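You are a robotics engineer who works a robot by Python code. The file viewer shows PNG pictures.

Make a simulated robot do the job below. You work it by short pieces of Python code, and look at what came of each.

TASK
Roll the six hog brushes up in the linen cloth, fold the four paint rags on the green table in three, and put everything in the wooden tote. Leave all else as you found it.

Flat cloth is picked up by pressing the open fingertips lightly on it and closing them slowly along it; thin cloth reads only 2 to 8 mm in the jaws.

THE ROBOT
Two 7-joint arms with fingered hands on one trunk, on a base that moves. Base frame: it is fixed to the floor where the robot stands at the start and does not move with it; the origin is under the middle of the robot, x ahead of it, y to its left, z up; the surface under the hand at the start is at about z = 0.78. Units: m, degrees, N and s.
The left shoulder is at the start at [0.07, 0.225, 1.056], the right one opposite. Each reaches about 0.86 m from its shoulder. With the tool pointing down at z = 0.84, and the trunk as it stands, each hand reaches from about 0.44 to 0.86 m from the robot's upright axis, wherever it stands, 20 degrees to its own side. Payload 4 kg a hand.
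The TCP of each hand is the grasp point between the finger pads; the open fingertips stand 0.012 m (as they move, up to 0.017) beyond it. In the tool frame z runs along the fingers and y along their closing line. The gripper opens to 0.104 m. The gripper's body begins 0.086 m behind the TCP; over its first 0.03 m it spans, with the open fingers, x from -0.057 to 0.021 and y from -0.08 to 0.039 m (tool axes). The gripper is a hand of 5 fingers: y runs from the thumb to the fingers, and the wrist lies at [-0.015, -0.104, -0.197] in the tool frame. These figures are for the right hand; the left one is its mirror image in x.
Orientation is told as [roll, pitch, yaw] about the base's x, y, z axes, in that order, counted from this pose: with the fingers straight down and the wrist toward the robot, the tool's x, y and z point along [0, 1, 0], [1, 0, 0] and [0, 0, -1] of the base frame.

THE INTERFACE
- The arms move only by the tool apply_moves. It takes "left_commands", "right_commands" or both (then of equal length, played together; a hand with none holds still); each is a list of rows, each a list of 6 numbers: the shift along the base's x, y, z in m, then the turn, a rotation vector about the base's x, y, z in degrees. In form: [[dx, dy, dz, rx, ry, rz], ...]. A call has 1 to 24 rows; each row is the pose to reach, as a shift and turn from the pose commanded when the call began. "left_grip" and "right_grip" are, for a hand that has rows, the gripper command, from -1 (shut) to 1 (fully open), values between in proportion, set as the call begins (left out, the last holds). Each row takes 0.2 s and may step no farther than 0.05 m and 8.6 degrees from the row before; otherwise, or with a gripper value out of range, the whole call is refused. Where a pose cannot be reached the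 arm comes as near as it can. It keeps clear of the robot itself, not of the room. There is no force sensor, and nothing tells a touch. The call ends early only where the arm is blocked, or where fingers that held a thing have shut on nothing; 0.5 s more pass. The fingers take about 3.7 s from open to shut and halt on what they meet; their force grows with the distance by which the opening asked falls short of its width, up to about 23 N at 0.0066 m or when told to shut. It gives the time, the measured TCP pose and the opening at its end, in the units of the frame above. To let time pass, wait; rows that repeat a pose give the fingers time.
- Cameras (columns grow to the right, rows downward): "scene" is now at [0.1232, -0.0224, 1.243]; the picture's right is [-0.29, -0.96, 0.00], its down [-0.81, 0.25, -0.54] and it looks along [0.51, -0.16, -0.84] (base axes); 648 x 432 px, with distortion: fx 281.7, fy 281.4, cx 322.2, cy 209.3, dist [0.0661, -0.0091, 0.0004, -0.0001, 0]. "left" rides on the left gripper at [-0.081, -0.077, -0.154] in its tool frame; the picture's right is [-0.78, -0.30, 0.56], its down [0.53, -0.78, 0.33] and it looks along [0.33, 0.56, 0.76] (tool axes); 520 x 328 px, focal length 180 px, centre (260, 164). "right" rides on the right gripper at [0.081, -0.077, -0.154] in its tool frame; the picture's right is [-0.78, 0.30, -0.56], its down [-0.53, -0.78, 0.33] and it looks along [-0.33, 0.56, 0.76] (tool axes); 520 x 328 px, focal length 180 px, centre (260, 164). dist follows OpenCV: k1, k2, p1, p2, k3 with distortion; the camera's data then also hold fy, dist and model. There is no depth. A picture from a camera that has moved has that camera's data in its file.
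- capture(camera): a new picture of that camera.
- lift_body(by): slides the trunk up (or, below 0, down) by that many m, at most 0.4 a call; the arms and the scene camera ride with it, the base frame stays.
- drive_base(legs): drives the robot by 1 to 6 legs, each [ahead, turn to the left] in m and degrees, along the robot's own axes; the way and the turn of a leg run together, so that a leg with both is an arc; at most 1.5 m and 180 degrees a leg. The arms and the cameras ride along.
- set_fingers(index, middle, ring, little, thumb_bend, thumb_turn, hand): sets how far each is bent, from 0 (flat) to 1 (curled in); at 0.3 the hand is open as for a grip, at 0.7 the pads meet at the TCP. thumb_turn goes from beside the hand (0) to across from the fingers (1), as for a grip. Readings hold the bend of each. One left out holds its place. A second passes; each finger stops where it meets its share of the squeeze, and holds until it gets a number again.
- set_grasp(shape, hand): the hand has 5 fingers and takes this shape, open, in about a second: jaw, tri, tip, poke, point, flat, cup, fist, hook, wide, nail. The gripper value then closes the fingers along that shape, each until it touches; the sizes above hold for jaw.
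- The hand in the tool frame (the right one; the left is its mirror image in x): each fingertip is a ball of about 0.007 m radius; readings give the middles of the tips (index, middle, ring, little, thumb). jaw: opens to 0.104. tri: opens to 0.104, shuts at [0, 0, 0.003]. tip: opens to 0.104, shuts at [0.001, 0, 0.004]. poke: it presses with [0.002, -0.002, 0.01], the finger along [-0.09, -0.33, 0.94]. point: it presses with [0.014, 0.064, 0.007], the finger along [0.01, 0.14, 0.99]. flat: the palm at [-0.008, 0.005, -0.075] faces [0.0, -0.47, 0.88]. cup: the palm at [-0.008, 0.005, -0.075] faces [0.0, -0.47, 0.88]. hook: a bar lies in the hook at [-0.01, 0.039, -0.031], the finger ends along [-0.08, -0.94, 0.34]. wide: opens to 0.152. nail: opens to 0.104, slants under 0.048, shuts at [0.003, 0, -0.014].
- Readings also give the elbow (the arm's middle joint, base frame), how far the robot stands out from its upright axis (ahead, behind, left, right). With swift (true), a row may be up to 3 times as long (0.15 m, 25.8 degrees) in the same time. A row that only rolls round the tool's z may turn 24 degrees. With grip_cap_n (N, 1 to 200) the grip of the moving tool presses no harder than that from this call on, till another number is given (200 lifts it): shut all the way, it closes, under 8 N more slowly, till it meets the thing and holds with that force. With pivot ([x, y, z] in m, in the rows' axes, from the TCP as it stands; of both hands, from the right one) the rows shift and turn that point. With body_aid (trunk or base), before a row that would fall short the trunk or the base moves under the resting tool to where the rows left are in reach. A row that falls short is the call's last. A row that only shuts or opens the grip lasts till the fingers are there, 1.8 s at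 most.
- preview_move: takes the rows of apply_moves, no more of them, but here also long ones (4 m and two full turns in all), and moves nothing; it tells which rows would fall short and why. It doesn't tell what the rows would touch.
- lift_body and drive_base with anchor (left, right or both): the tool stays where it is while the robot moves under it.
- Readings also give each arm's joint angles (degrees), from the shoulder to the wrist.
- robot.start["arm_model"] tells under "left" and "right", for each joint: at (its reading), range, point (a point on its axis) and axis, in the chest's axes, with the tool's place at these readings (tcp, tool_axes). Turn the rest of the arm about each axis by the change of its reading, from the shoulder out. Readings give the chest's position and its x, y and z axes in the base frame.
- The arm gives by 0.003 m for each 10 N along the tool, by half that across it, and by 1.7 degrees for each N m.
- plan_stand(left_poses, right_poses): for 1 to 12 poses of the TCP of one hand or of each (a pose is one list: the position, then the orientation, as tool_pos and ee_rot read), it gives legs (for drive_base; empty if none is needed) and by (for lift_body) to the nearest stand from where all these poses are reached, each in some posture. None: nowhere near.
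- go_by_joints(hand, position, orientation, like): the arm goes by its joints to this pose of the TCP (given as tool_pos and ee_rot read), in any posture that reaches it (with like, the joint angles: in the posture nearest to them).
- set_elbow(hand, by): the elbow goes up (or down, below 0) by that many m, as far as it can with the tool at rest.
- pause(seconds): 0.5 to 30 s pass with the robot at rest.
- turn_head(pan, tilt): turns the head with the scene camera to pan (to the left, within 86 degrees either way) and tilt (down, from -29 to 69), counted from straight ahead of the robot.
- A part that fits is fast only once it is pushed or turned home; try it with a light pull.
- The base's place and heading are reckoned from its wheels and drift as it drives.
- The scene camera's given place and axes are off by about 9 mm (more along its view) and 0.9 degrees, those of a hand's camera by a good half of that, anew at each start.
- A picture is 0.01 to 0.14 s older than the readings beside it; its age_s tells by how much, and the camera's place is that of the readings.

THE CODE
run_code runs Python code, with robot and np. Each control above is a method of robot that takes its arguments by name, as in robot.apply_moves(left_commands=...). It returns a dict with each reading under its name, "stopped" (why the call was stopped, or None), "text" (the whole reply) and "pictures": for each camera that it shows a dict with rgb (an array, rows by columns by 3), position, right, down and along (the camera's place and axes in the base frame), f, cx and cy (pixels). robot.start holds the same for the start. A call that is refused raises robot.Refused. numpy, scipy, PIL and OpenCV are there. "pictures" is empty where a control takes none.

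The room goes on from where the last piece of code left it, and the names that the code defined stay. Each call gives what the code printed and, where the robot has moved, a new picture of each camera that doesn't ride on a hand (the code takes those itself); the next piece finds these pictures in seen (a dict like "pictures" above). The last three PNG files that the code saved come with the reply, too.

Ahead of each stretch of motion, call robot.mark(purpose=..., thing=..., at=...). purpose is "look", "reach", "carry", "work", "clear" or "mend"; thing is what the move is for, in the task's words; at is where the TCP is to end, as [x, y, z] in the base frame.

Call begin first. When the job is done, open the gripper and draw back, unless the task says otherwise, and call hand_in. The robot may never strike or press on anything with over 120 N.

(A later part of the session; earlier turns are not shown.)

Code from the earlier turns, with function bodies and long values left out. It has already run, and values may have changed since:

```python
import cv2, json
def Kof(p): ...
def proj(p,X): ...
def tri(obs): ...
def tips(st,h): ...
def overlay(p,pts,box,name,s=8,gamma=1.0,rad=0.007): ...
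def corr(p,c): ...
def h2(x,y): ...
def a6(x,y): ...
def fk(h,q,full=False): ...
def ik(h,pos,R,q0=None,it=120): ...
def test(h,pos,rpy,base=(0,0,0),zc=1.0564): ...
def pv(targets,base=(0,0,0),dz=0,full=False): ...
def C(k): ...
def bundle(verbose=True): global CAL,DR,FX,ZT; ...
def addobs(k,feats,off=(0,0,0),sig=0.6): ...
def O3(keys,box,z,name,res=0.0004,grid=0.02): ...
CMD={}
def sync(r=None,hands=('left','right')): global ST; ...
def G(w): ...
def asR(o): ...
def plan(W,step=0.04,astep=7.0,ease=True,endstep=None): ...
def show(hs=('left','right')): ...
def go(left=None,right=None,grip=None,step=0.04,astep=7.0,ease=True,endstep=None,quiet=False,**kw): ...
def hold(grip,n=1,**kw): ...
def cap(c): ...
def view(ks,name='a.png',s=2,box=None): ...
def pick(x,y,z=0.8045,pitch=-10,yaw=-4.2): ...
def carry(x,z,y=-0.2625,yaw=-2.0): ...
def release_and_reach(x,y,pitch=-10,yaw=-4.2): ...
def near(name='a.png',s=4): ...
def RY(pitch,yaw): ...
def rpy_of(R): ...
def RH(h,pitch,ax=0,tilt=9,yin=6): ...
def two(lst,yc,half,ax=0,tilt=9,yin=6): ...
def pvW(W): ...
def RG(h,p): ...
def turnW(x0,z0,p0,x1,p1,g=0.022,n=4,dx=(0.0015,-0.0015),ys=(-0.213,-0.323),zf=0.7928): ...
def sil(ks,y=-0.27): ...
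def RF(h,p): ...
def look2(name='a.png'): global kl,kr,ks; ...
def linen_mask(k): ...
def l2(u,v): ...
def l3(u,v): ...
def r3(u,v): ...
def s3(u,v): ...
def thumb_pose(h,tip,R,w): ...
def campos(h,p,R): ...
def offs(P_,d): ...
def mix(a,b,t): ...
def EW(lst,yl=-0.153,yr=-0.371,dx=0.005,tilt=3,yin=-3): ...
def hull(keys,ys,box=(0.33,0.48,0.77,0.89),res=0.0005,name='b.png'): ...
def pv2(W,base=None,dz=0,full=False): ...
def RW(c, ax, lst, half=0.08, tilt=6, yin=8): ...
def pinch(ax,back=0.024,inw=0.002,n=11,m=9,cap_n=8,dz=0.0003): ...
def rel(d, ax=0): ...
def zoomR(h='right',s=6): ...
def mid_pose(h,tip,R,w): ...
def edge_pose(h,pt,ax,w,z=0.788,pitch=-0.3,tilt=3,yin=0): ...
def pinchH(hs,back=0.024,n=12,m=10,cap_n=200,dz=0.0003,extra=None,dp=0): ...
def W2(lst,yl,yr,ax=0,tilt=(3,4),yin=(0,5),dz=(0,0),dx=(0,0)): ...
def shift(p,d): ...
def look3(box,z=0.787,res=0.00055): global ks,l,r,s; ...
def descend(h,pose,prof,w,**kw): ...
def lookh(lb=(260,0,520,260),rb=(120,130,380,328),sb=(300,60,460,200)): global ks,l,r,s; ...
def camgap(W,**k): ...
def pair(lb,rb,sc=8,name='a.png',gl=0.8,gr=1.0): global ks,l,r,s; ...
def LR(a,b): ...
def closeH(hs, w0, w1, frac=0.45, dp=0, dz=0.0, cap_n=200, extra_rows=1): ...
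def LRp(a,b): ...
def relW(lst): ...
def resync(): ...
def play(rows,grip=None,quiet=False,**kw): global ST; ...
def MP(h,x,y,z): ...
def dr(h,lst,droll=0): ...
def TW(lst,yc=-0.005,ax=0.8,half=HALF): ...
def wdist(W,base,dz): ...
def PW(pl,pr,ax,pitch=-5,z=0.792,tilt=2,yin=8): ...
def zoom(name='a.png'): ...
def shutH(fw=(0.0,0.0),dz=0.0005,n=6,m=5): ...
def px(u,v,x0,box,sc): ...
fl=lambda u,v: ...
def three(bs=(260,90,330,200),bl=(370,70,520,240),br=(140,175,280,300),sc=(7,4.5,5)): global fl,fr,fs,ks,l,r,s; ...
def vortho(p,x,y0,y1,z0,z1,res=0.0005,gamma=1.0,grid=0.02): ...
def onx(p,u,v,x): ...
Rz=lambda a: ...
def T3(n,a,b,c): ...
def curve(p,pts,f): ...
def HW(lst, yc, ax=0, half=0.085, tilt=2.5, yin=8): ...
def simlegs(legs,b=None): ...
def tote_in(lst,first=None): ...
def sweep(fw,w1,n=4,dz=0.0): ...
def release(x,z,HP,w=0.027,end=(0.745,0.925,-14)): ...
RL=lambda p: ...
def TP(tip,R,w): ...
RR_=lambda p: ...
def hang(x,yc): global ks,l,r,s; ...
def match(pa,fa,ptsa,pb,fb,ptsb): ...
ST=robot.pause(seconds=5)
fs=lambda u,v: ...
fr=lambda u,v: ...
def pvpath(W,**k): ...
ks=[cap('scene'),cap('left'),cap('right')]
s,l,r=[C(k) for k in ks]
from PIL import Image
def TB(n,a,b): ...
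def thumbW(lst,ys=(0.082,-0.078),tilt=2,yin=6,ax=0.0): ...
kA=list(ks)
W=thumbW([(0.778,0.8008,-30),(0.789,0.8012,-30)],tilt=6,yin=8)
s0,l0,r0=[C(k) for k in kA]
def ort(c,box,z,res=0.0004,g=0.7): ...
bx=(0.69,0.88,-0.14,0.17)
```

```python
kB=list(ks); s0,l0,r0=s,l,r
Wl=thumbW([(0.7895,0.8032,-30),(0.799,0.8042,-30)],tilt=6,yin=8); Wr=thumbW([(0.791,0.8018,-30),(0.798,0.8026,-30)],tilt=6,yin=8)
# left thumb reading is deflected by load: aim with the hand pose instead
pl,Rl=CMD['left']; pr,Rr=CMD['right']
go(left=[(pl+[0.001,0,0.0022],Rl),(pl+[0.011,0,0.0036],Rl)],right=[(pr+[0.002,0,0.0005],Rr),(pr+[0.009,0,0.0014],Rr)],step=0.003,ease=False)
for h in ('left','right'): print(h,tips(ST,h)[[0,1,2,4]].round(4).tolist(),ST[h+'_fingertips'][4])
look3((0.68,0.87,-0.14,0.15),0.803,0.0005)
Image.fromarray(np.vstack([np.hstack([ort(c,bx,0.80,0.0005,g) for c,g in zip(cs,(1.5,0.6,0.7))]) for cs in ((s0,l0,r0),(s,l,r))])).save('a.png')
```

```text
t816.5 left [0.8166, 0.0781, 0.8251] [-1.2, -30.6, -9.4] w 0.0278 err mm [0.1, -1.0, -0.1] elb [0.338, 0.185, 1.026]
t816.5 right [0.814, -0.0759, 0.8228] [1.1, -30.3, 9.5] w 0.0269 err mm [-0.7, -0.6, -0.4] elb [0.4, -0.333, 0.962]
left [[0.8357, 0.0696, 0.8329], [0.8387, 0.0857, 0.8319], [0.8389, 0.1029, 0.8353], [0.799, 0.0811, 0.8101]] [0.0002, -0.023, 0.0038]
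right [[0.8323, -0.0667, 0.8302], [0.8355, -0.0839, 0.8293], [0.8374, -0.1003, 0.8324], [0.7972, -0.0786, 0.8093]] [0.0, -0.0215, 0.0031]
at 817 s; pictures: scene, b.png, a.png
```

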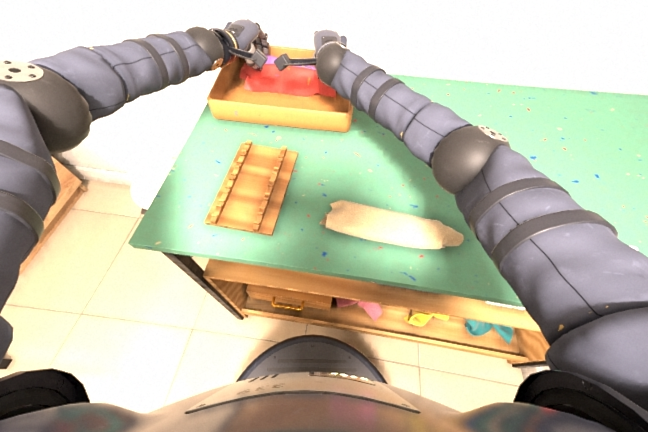

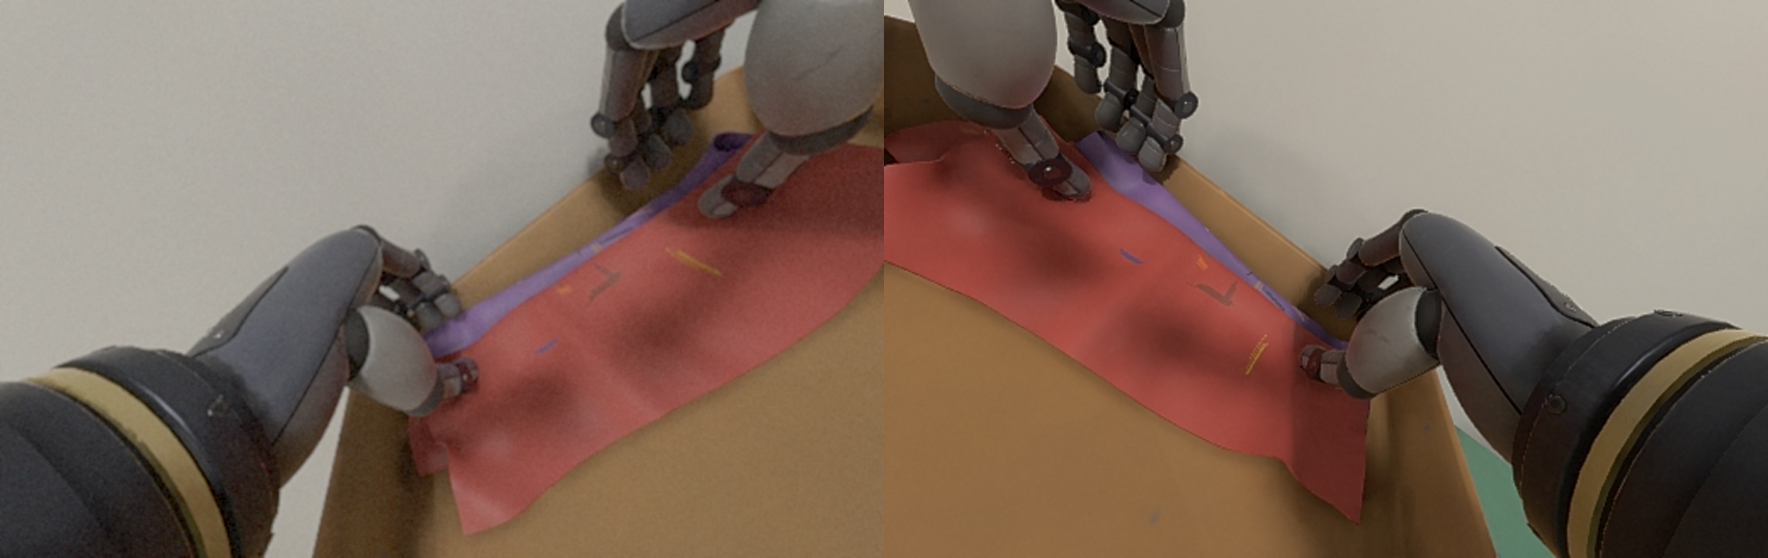

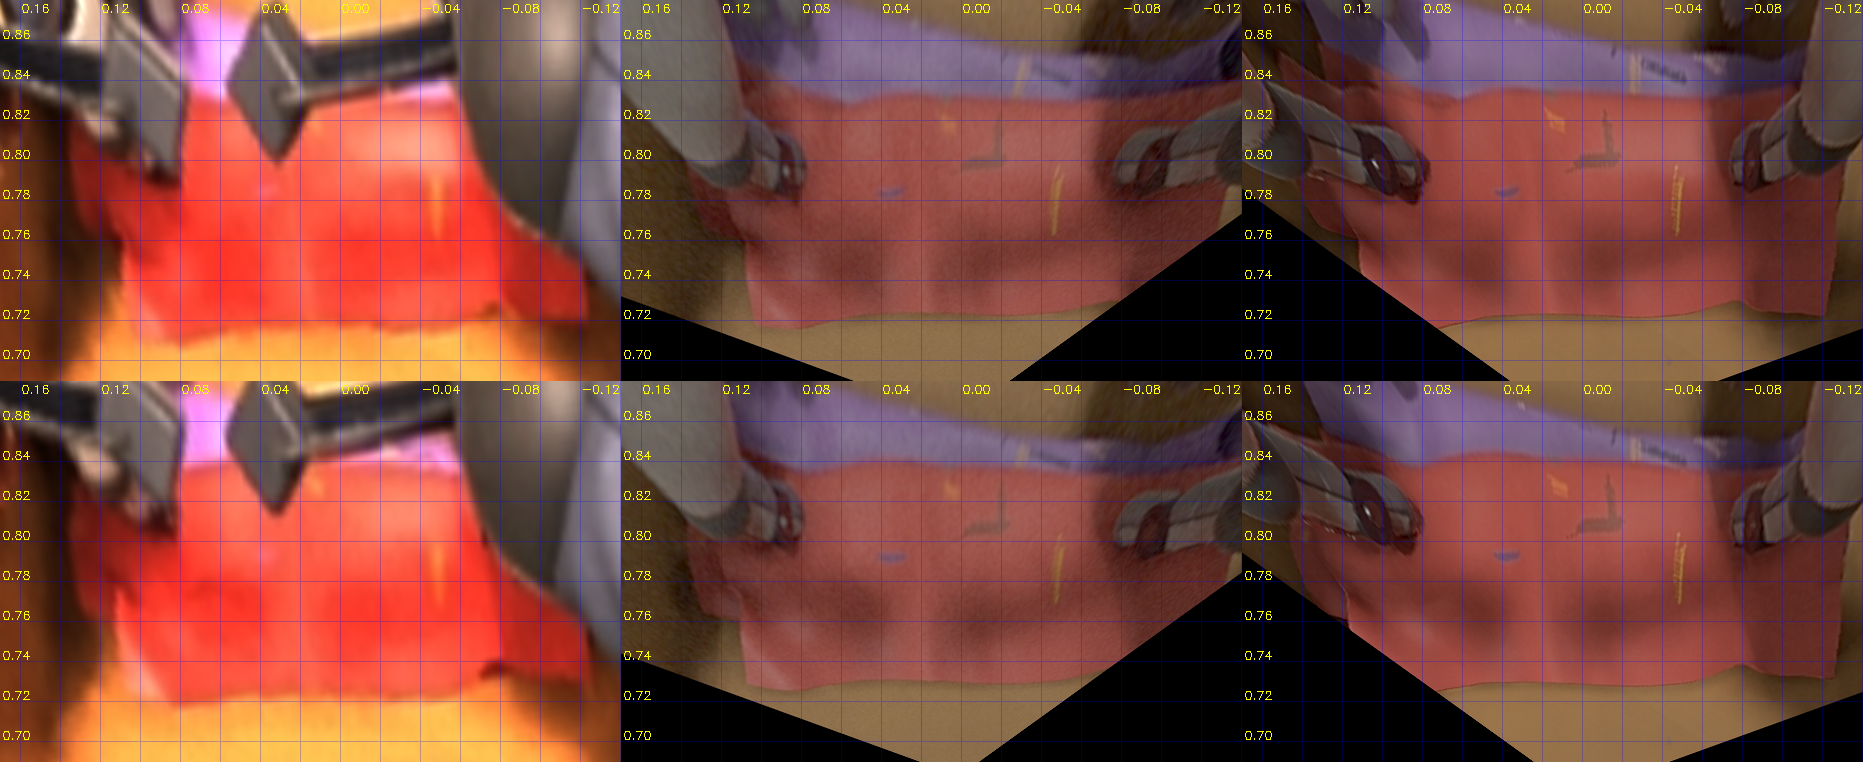

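```python
robot.mark(purpose='clear',thing='red paint rag',at=[0.75,0.0,0.93])
W=HW([(0.814,0.84,-30),(0.795,0.885,-24),(0.75,0.93,-12)],0.0,0,half=0.085,tilt=5,yin=8)
W['left'][0]=(CMD['left'][0]+[-0.001,0,0.016],CMD['left'][1]); W['right'][0]=(CMD['right'][0]+[-0.001,0,0.016],CMD['right'][1])
print(camgap(W),pvpath(W))
go(**W,step=0.022)
look3((0.68,0.88,-0.15,0.17),0.803,0.00055)
a=np.hstack([overlay(l,[],(250,100,480,300),None,4.0,0.7),overlay(r,[],(40,100,270,300),None,4.0,0.85)])
Image.fromarray(a).save('b.png')
Image.fromarray(overlay(s,[],(200,20,380,140),None,7,2.0)).save('c.png')
```

```text
[[0.049 0.058 0.058 0.058 0.058]
 [0.155 0.169 0.17  0.17  0.17 ]] every row is in reach
t818.6 left [0.7498, 0.0842, 0.93] [-3.0, -12.4, -8.1] w 0.0278 err mm [-0.2, -0.8, 0.0] elb [0.316, 0.227, 1.115]
t818.6 right [0.7496, -0.0852, 0.9299] [3.1, -12.5, 8.2] w 0.0269 err mm [-0.4, -0.2, -0.1] elb [0.417, -0.363, 1.025]
at 819 s; pictures: scene, a.png, b.png, c.png
```

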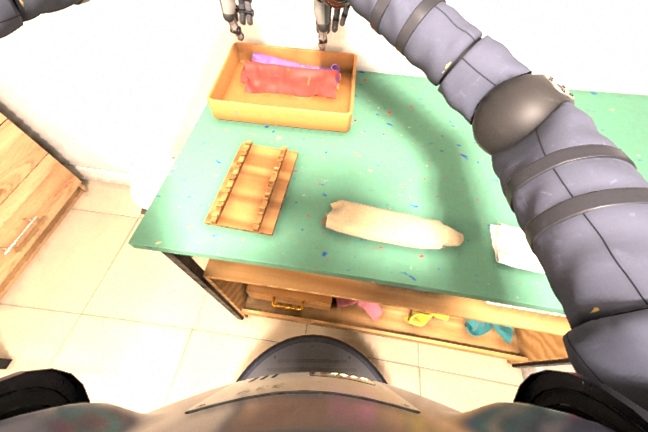

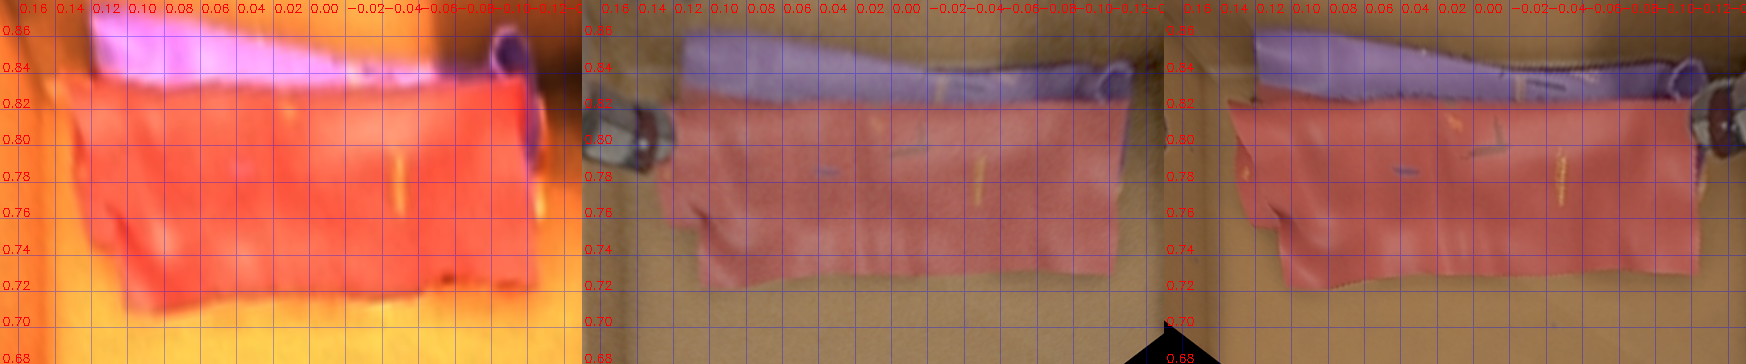

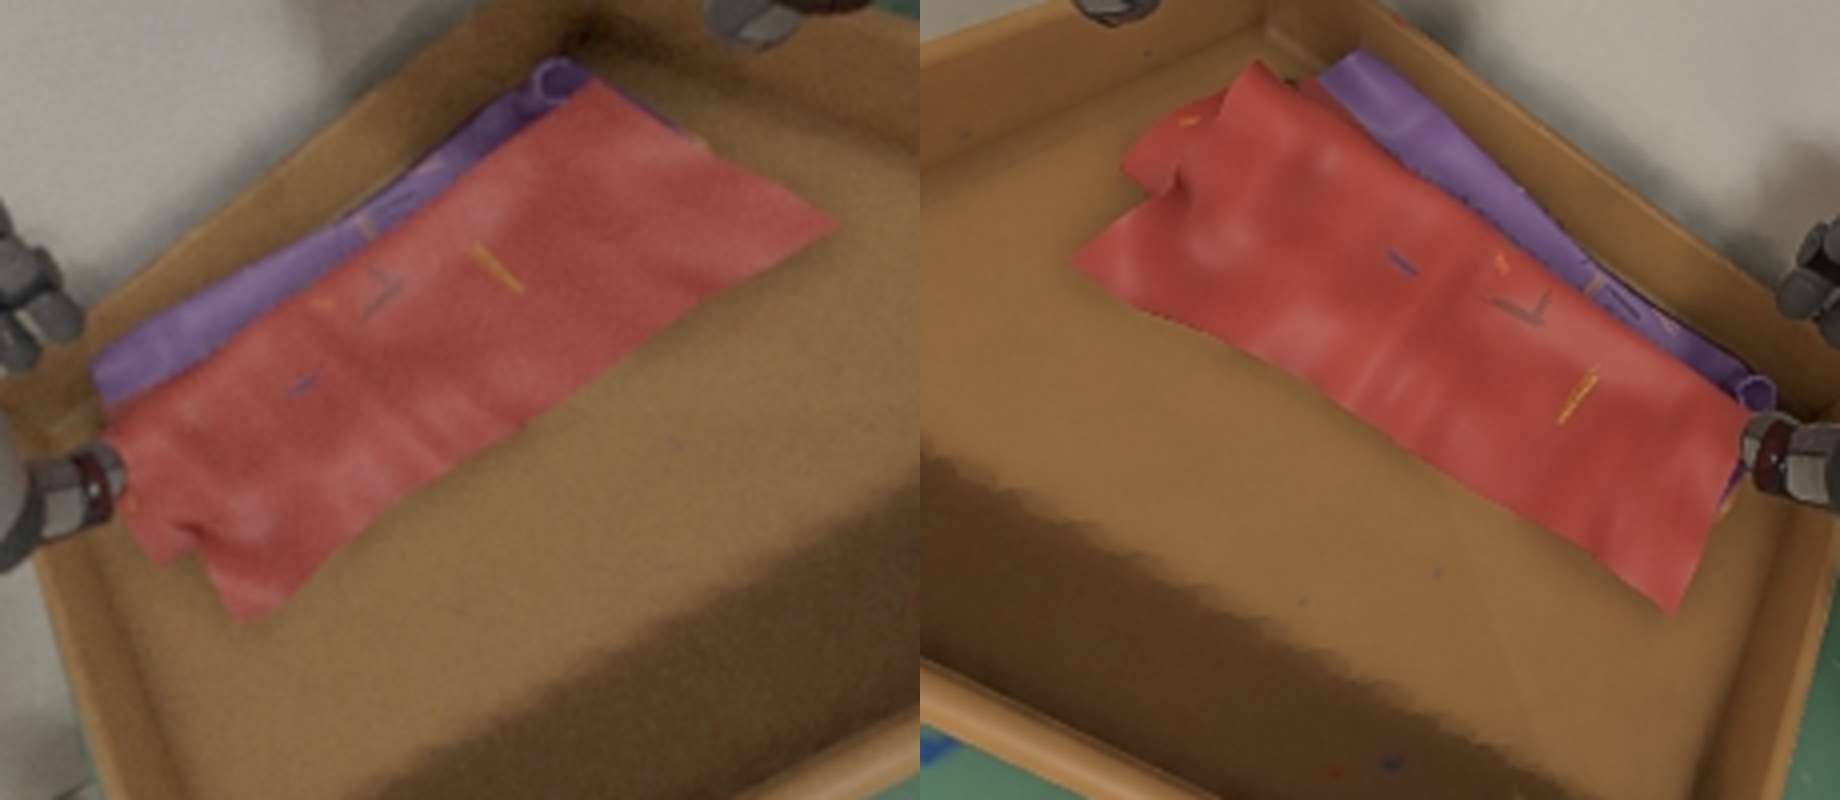

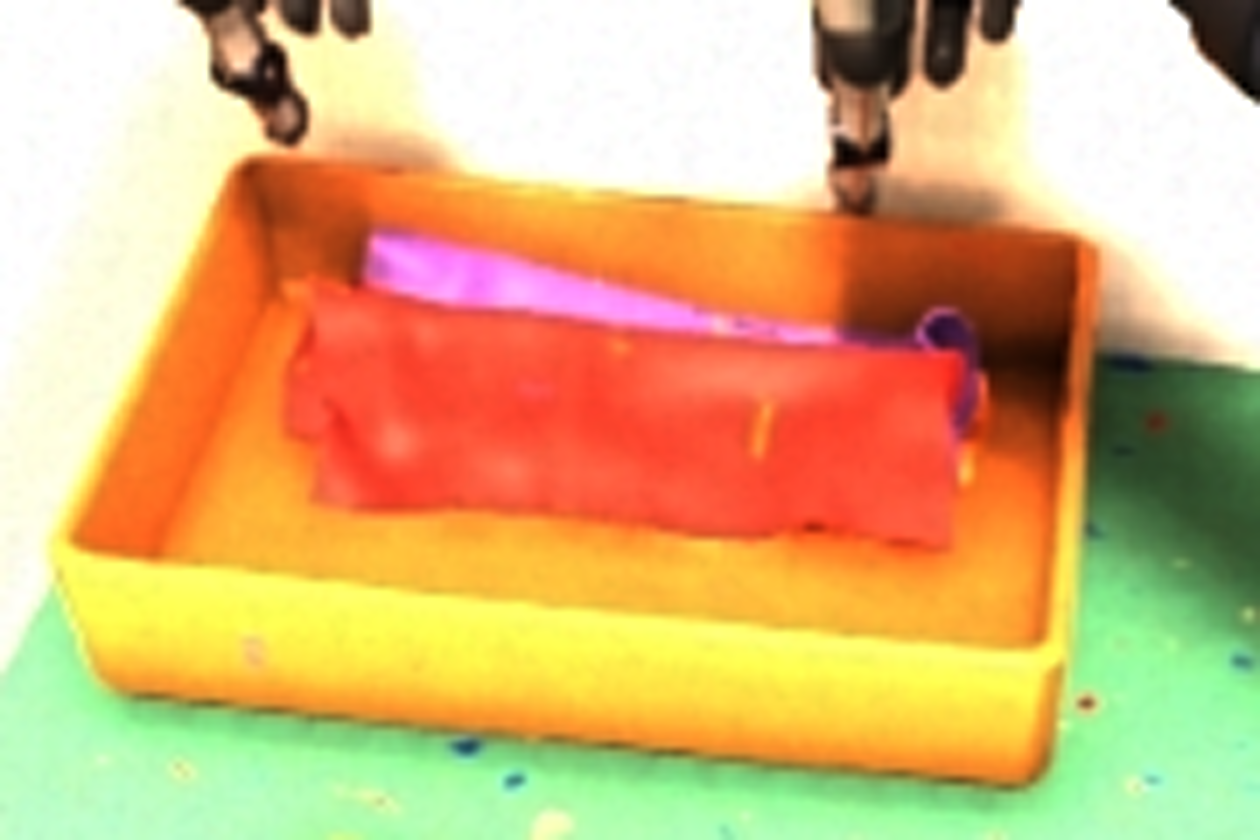

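```python
bx_,by_,bh_=ST['robot x, y, heading']; print(bx_,by_,bh_)
Ww=HW([(0.345,0.88,-10),(0.37,0.805,-25),(0.335,0.792,-5),(0.34,0.86,-15),(0.40,1.03,-30)],-0.575,-5,half=0.088,tilt=2.5,yin=8)
for hd in (-24,-28,-32,-36):
    print(hd,pv2(Ww,(bx_,by_,hd)),np.round(wdist(Ww,(bx_,by_,hd),0),2).tolist())
We=EW([(0.378,0.86,0),(0.378,0.792,0),(0.378,0.86,-10),(0.42,0.95,-20)])
for b in ((bx_,by_,7),(bx_,by_,-5),(bx_,by_,-15),(bx_-0.06,by_-0.007,0),(bx_-0.1,by_-0.012,-5)):
    print(b,pv2(We,b))
```

```text
-0.0093 -0.1712 7.0
-24 every row is in reach [[0.48, 0.52, 0.51, 0.49, 0.45], [0.41, 0.45, 0.45, 0.41, 0.38]]
-28 every row is in reach [[0.47, 0.51, 0.5, 0.48, 0.44], [0.42, 0.46, 0.46, 0.42, 0.39]]
-32 every row is in reach [[0.45, 0.5, 0.49, 0.46, 0.43], [0.43, 0.47, 0.47, 0.43, 0.4]]
-36 every row is in reach [[0.44, 0.49, 0.48, 0.45, 0.41], [0.44, 0.48, 0.48, 0.44, 0.42]]
(-0.0093, -0.1712, 7) right hand would fall short: row 1, 2, 3, 4 (row 1: joint 4 at its end (1 is at the shoulder); short by 0.078 m and 3.0 degrees; the last pose is in reach with the trunk moved by -0.15 m; with body_aid the robot looks for a place from which the rows are in reach)
(-0.0093, -0.1712, -5) right hand would fall short: row 1, 2, 3, 4 (row 1: joint 4 at its end (1 is at the shoulder); short by 0.013 m and 0.0 degrees; the last pose is in reach with the trunk moved by -0.1 m; with body_aid the robot looks for a place from which the rows are in reach)
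(-0.0093, -0.1712, -15) left hand would fall short: row 1, 2, 3, 4 (row 1: joint 4 at its end (1 is at the shoulder); short by 0.013 m and 1.0 degrees; the last pose is in reach with the trunk moved by -0.1 m; with body_aid the robot looks for a place from which the rows are in reach)
(-0.0693, -0.1782, 0) every row is in reach
(-0.10930000000000001, -0.1832, -5) every row is in reach
at 819 s; pictures: scene
```

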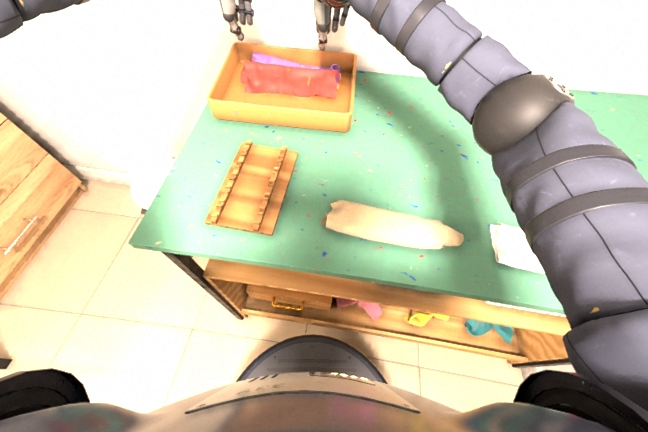

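```python
robot.mark(purpose='reach',thing='white paint rag',at=[0.35,-0.575,0.87])
r_=robot.drive_base(legs=[[0,-35]]); sync(r_); print(r_['stopped'],r_['robot x, y, heading']); show()
k=cap('scene'); s=C(k)
Image.fromarray(ort(s,(0.26,0.47,-0.74,-0.40),0.787,0.0003,3.0)).save('a.png')
```

```text
None [-0.0077, -0.1724, -27.7]
t821.2 left [0.7586, -0.3941, 0.9298] [-3.2, -12.5, -42.9] w 0.0278 err mm [0.0, 0.0, 0.0] elb [0.484, -0.029, 1.114]
t821.2 right [0.6619, -0.5336, 0.9302] [3.1, -12.5, -26.6] w 0.0269 err mm [0.0, 0.0, 0.0] elb [0.23, -0.571, 1.024]
at 821 s; pictures: scene, a.png
```

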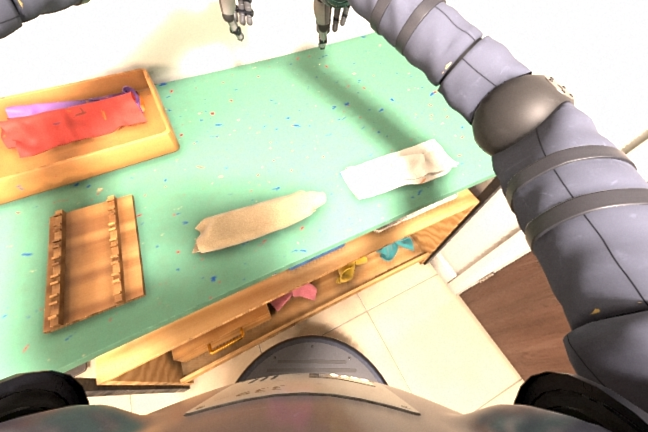

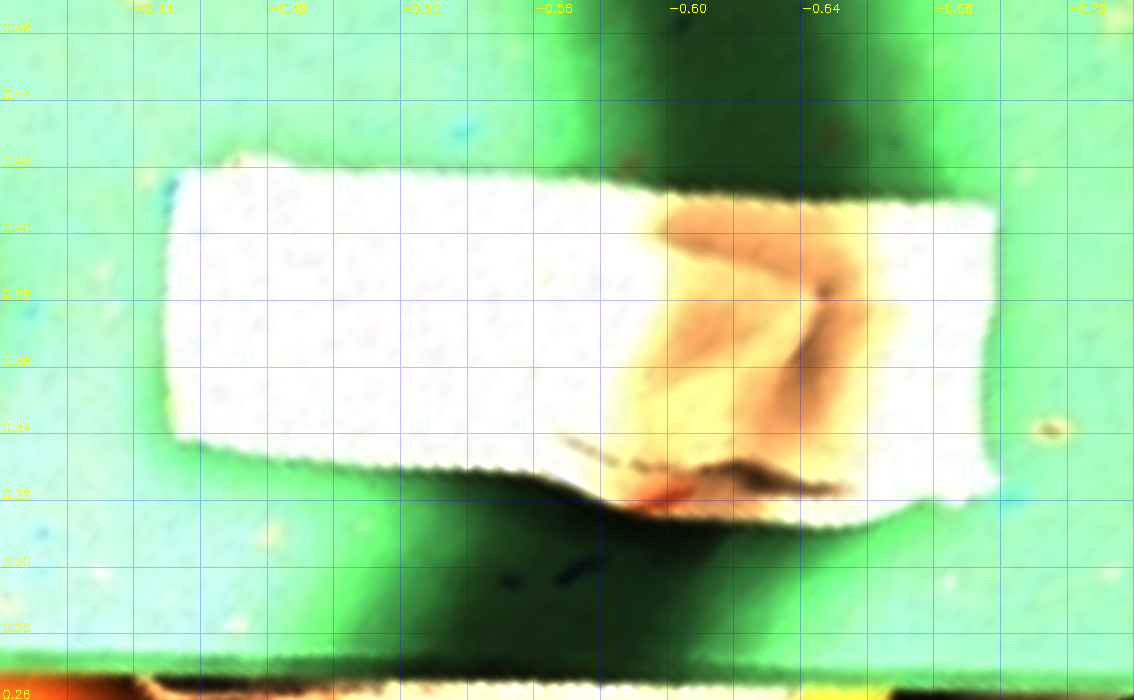

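```python
AX=-5; YC=-0.574
W1=HW([(0.52,0.915,-14,-0.535)],YC,-18,half=0.087,tilt=4,yin=8); W2=HW([(0.362,0.862,-16)],YC,AX,half=0.088,tilt=4,yin=8)
W={h:W1[h]+W2[h] for h in W1}
print(camgap(W),pvpath(W))
go(**W,step=0.04)
look3((0.28,0.45,-0.72,-0.43),0.788,0.0005)
a=np.hstack([overlay(l,[],(240,40,520,300),None,3.3,1.0),overlay(r,[],(0,40,280,300),None,3.3,1.2)])
Image.fromarray(a).save('b.png')
```

```text
[[0.057 0.057 0.057 0.057 0.057 0.057 0.057 0.057 0.058 0.058 0.059 0.059]
 [0.17  0.171 0.172 0.173 0.173 0.174 0.174 0.175 0.175 0.176 0.176 0.176]] every row is in reach
t824.0 left [0.3687, -0.487, 0.8626] [-1.8, -16.5, -13.2] w 0.0278 err mm [-1.0, -0.7, 0.6] elb [0.418, -0.204, 1.102]
t824.0 right [0.354, -0.6621, 0.8626] [1.7, -16.4, 3.4] w 0.0269 err mm [-0.3, -0.4, 0.6] elb [-0.109, -0.721, 1.006]
at 824 s; pictures: scene, a.png, b.png
```

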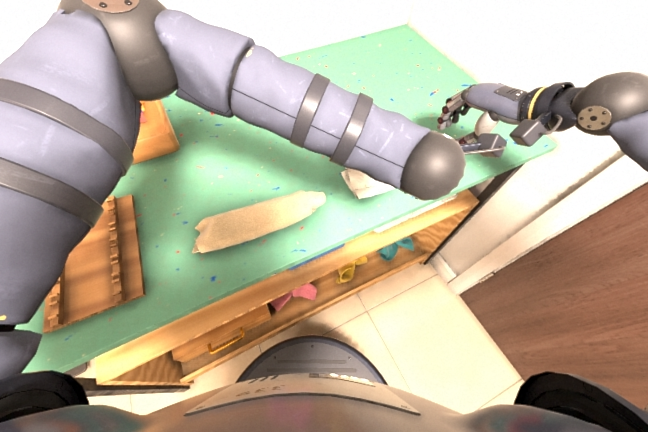

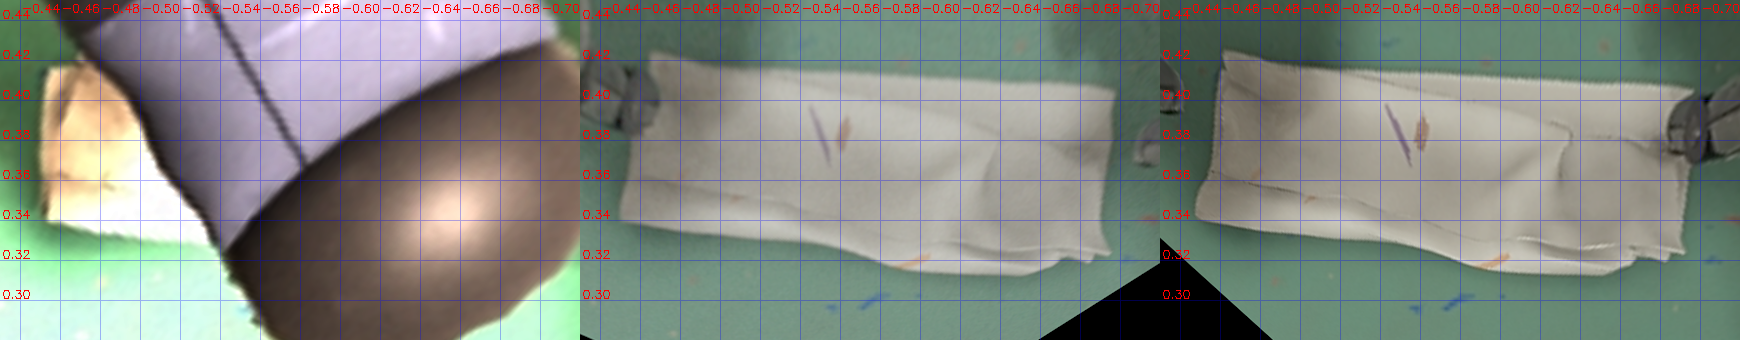

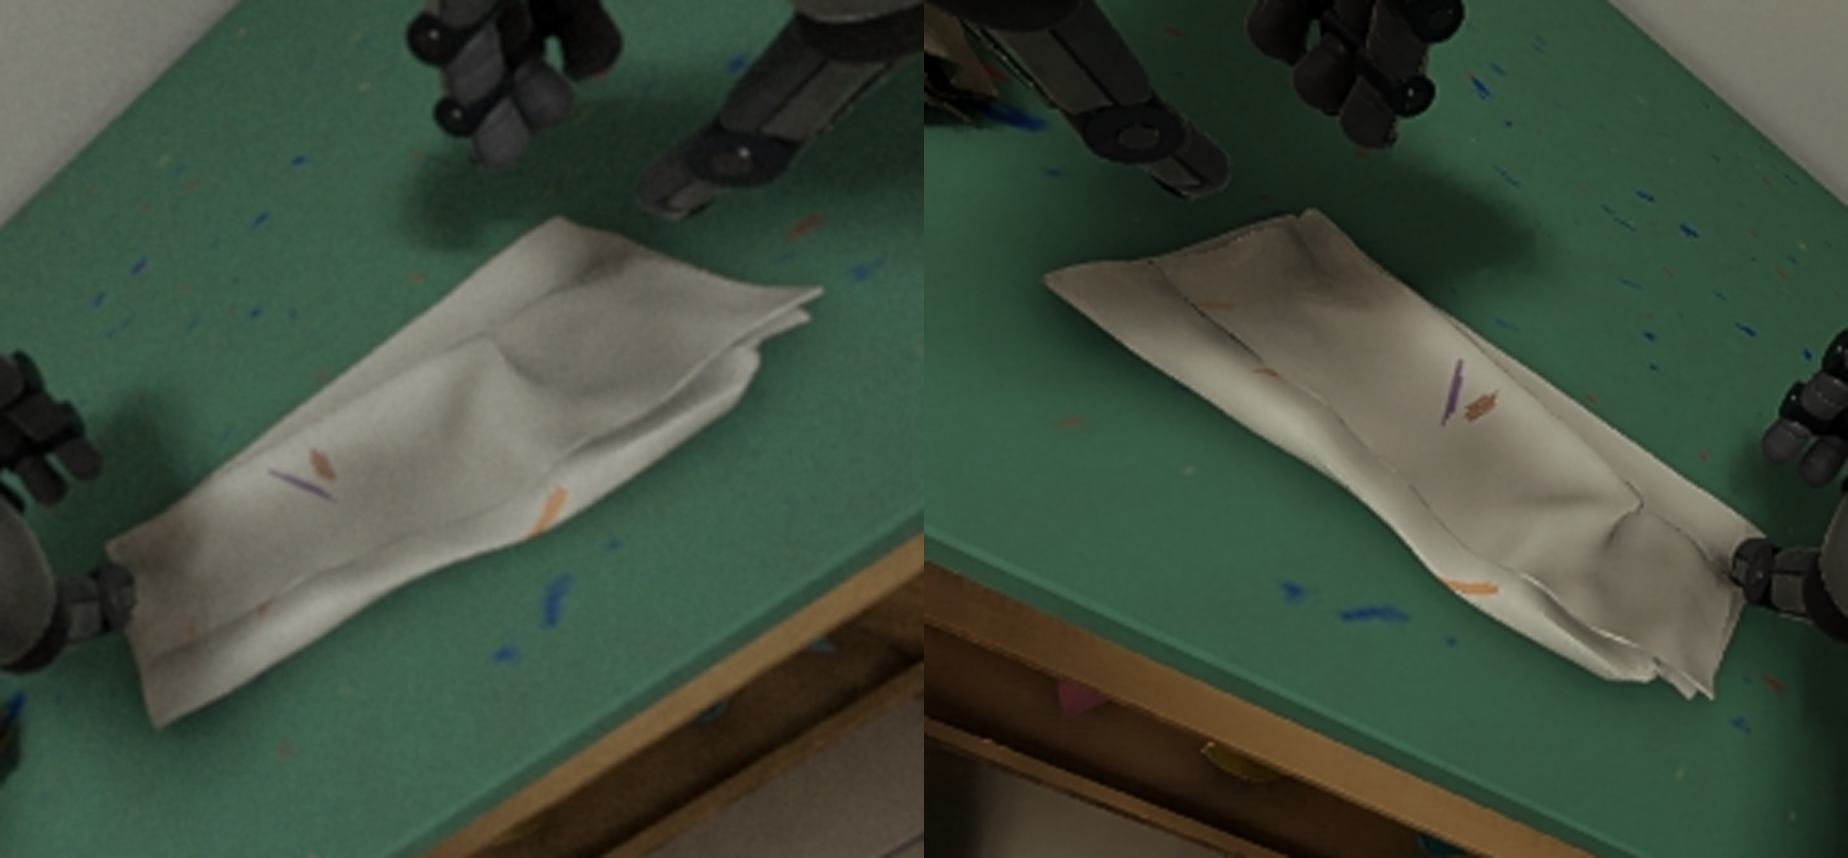

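```python
def TZ(n,a,b,bl=(240,40),br=(0,40),sc=3.3,x1=924):
    X,e=tri([(l,bl[0]+a[0]/sc,bl[1]+a[1]/sc),(r,br[0]+(b[0]-x1)/sc,br[1]+b[1]/sc)]); print(n,X.round(4),np.round(e,1).tolist()); return X
_=[TZ('purple hi',(270,470),(1461,361)),TZ('purple lo',(332,498),(1443,424)),TZ('brown',(321,465),(1481,406)),TZ('red dot',(263,609),(1268,372)),TZ('or end',(562,491),(1496,589)),
TZ('top corner R',(822,290),(1713,698)),TZ('fold corner R',(809,318),(1694,698)),TZ('fold L',(157,728),(1045,277)),TZ('bump',(490,345),(1637,510)),TZ('blue speck',(506,654),(1293,591)),TZ('blue speck2',(614,545),(1450,641))]
Image.fromarray(np.vstack([ort(c,(0.295,0.435,-0.71,-0.44),0.79,0.00025,g) for c,g in ((l,1.0),(r,1.2))])).save('a.png')
```

```text
purple hi [ 0.3922 -0.5452  0.7935] [[-0.1, -0.2], [-0.2, 0.2]]
purple lo [ 0.3702 -0.5551  0.7841] [[0.1, 0.1], [0.1, -0.1]]
brown [ 0.3826 -0.5613  0.7882] [[-0.2, -0.3], [-0.3, 0.2]]
red dot [ 0.3458 -0.509   0.796 ] [[-0.0, -0.0], [-0.0, 0.0]]
or end [ 0.3218 -0.6043  0.7878] [[-0.4, -0.4], [-0.4, 0.4]]
top corner R [ 0.3205 -0.69    0.7936] [[-0.4, -0.3], [-0.2, 0.3]]
fold corner R [ 0.3198 -0.6853  0.7873] [[-0.8, -0.7], [-0.5, 0.7]]
fold L [ 0.337  -0.4535  0.7949] [[-0.4, -0.9], [-1.3, 0.6]]
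bump [ 0.3743 -0.6342  0.793 ] [[-0.4, -0.6], [-0.4, 0.5]]
blue speck [ 0.2979 -0.557   0.7811] [[-0.1, -0.1], [-0.1, 0.1]]
blue speck2 [ 0.3045 -0.6015  0.7801] [[-0.2, -0.2], [-0.1, 0.1]]
at 824 s; pictures: a.png
```

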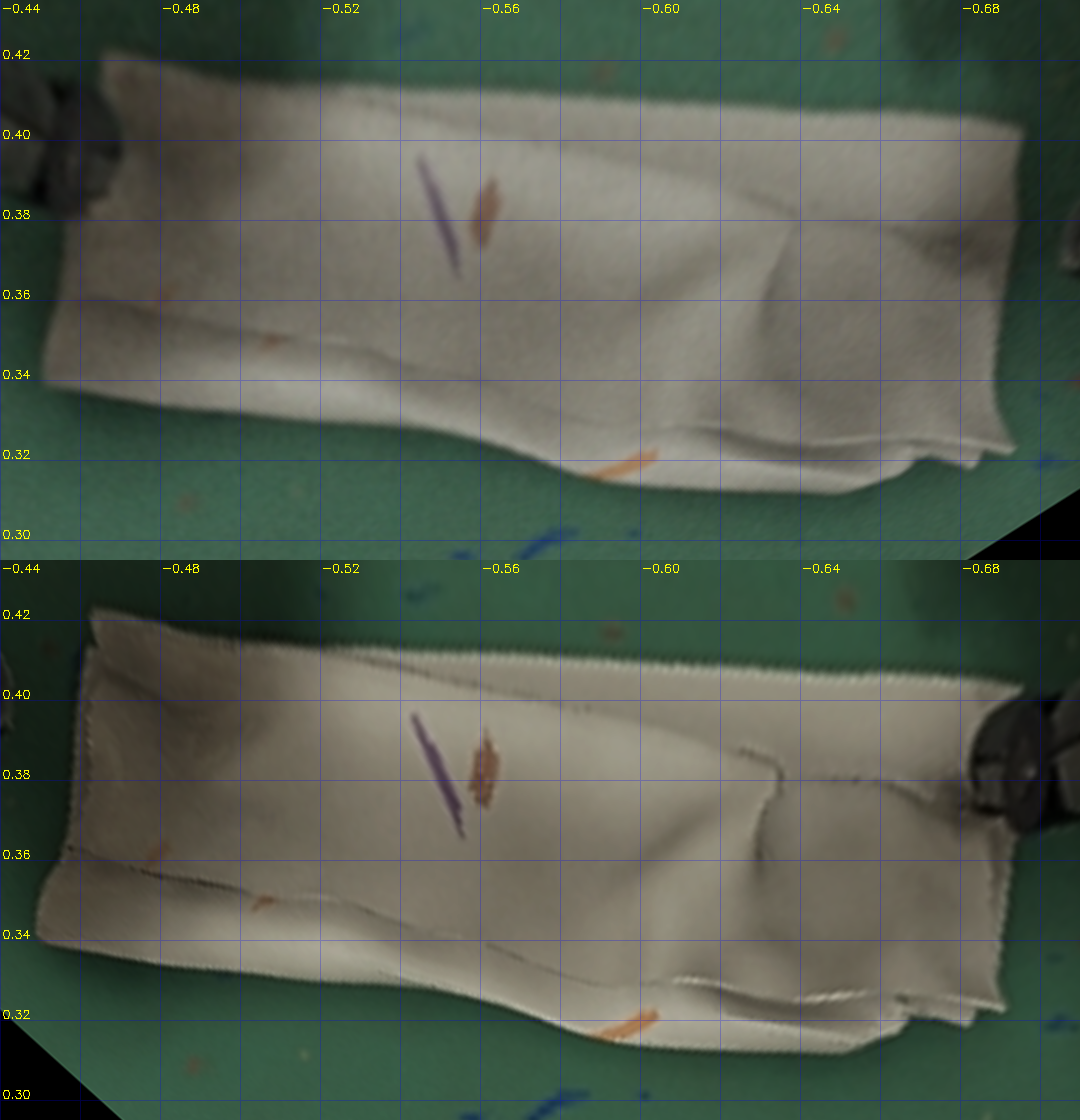

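```python
robot.mark(purpose='work',thing='white paint rag (square the top layer)',at=[0.39,-0.574,0.805])
def thumb2(L,Rr,tilt=4,yin=8):
    W={}
    for h,lst in (('left',L),('right',Rr)):
        tp=np.array(ST[h+'_fingertips'][4]); W[h]=[]
        for x,y,zb,p in lst:
            R=RH(h,p,AX,tilt,yin); W[h].append((np.array([x,y,zb+0.007])-R@tp,R))
    return W
print(ST['left_fingertips'][4],ST['right_fingertips'][4])
W=thumb2([(0.370,-0.489,0.80,-22),(0.373,-0.489,0.7862,-22)],[(0.343,-0.654,0.80,-22),(0.346,-0.654,0.7862,-22)])
print(camgap(W),pvpath(W))
go(**W,step=0.022,endstep=0.003)
W=thumb2([(0.379,-0.4895,0.7862,-22)],[(0.358,-0.655,0.7862,-22)])
go(**W,step=0.004,ease=False)
for h in ('left','right'): print(h,tips(ST,h)[[0,1,2,4]].round(4).tolist(),ST[h+'_fingertips'][4])
ks=[cap('left'),cap('right')]; l,r=[C(k) for k in ks]
Image.fromarray(np.vstack([ort(c,(0.295,0.435,-0.71,-0.44),0.79,0.0003,g) for c,g in ((l,0.9),(r,1.0))])).save('a.png'); view(ks,'b.png',1.7)
```

```text
[0.0002, -0.023, 0.0038] [0.0, -0.0215, 0.0031]
[[0.05  0.046 0.046]
 [0.167 0.161 0.161]] every row is in reach
t825.3 left [0.3921, -0.4943, 0.8057] [-0.9, -22.4, -13.4] w 0.0278 err mm [-0.1, -0.5, 0.2] elb [0.419, -0.202, 1.021]
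t825.3 right [0.3643, -0.6531, 0.8044] [0.7, -22.3, 3.7] w 0.0269 err mm [-0.4, -0.2, 0.2] elb [-0.112, -0.717, 0.986]
t826.5 left [0.3974, -0.4946, 0.8057] [-0.9, -22.4, -13.4] w 0.0278 err mm [-0.8, -0.3, 0.2] elb [0.421, -0.192, 0.994]
t826.5 right [0.3765, -0.6538, 0.8043] [0.7, -22.3, 3.7] w 0.0269 err mm [-0.2, 0.1, 0.1] elb [-0.1, -0.717, 0.979]
left [[0.4168, -0.5046, 0.8105], [0.4207, -0.4887, 0.8095], [0.4225, -0.4717, 0.8133], [0.3782, -0.4899, 0.7934]] [0.0002, -0.023, 0.0038]
right [[0.3965, -0.6465, 0.8089], [0.3977, -0.6639, 0.808], [0.3984, -0.6804, 0.8113], [0.3578, -0.655, 0.7933]] [0.0, -0.0215, 0.0031]
at 826 s; pictures: scene, a.png, b.png
```

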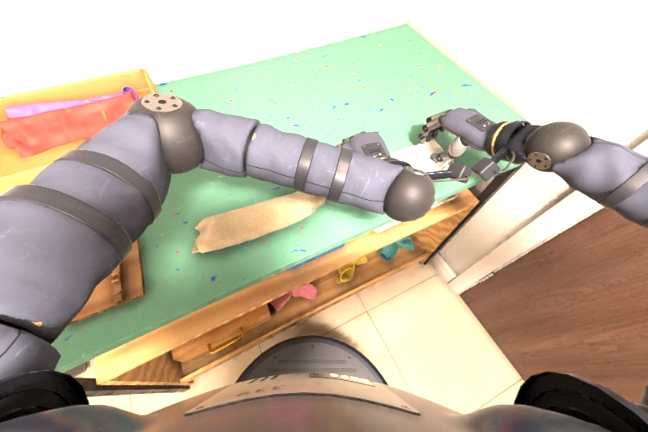

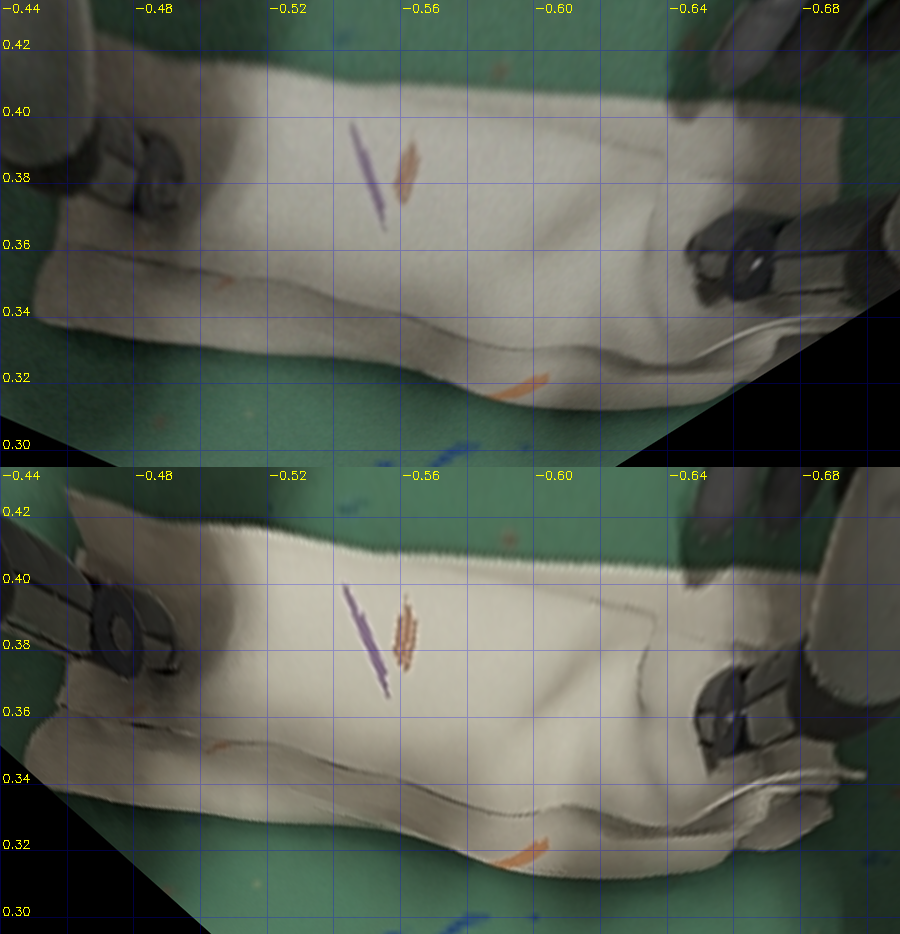

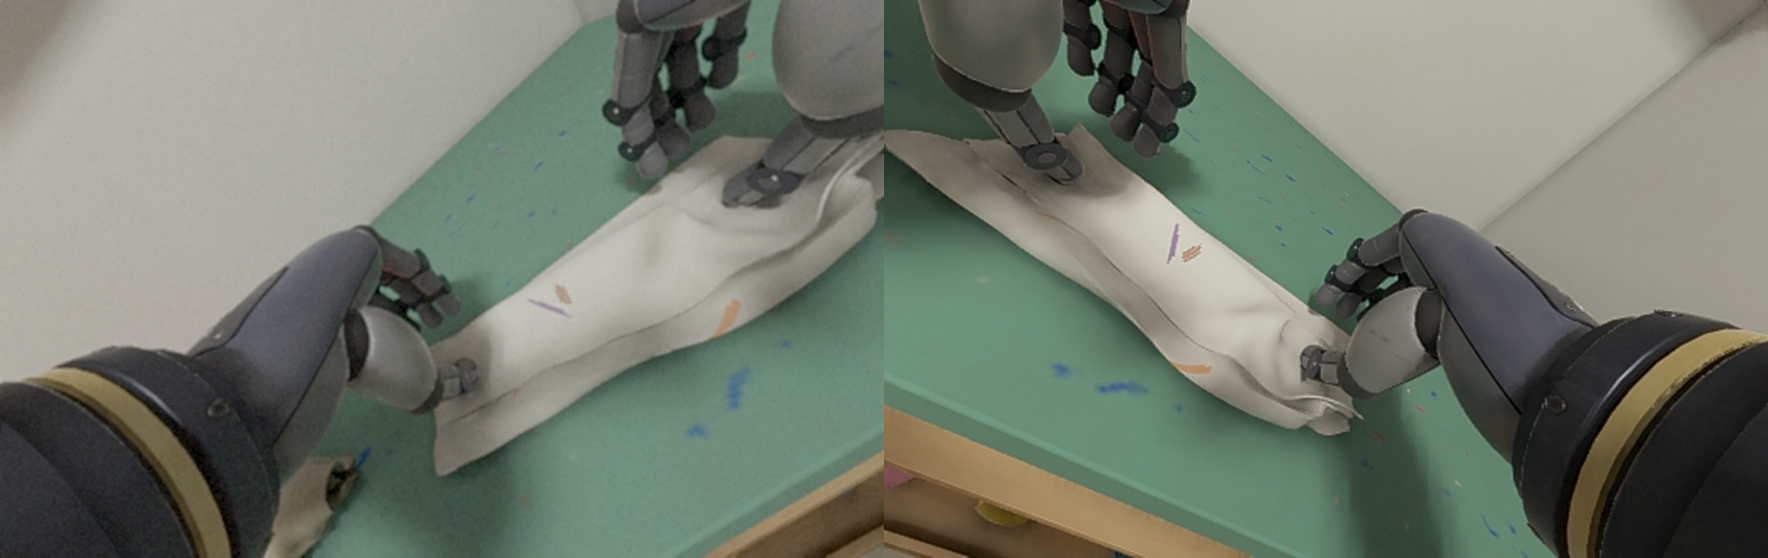

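```python
W=thumb2([(0.380,-0.4896,0.7850,-22),(0.388,-0.490,0.7850,-22)],[(0.359,-0.655,0.7850,-22),(0.370,-0.656,0.7850,-22)])
go(**W,step=0.003,ease=False)
for h in ('left','right'): print(h,tips(ST,h)[[0,1,2,4]].round(4).tolist(),ST[h+'_fingertips'][4])
def lookW(box=(0.295,0.445,-0.71,-0.44),z=0.79,res=0.0003):
    global ks,l,r
    ks=[cap('left'),cap('right')]; l,r=[C(k) for k in ks]
    Image.fromarray(np.hstack([ort(c,box,z,res,g) for c,g in ((l,0.9),(r,1.0))])).save('a.png'); view(ks,'b.png',1.7)
lookW()
```

```text
t827.7 left [0.4065, -0.495, 0.8041] [-0.9, -22.4, -13.5] w 0.0278 err mm [-0.7, -0.2, -0.2] elb [0.419, -0.182, 0.966]
t827.7 right [0.3878, -0.6553, 0.8028] [0.7, -22.3, 3.7] w 0.0269 err mm [-0.9, -0.4, -0.2] elb [-0.09, -0.717, 0.973]
left [[0.4259, -0.5051, 0.8089], [0.4299, -0.4892, 0.8079], [0.4317, -0.4721, 0.8117], [0.3873, -0.4902, 0.7918]] [0.0002, -0.023, 0.0038]
right [[0.4078, -0.648, 0.8074], [0.409, -0.6654, 0.8065], [0.4097, -0.6819, 0.8098], [0.3691, -0.6565, 0.7918]] [0.0, -0.0215, 0.0031]
at 828 s; pictures: scene, a.png, b.png
```

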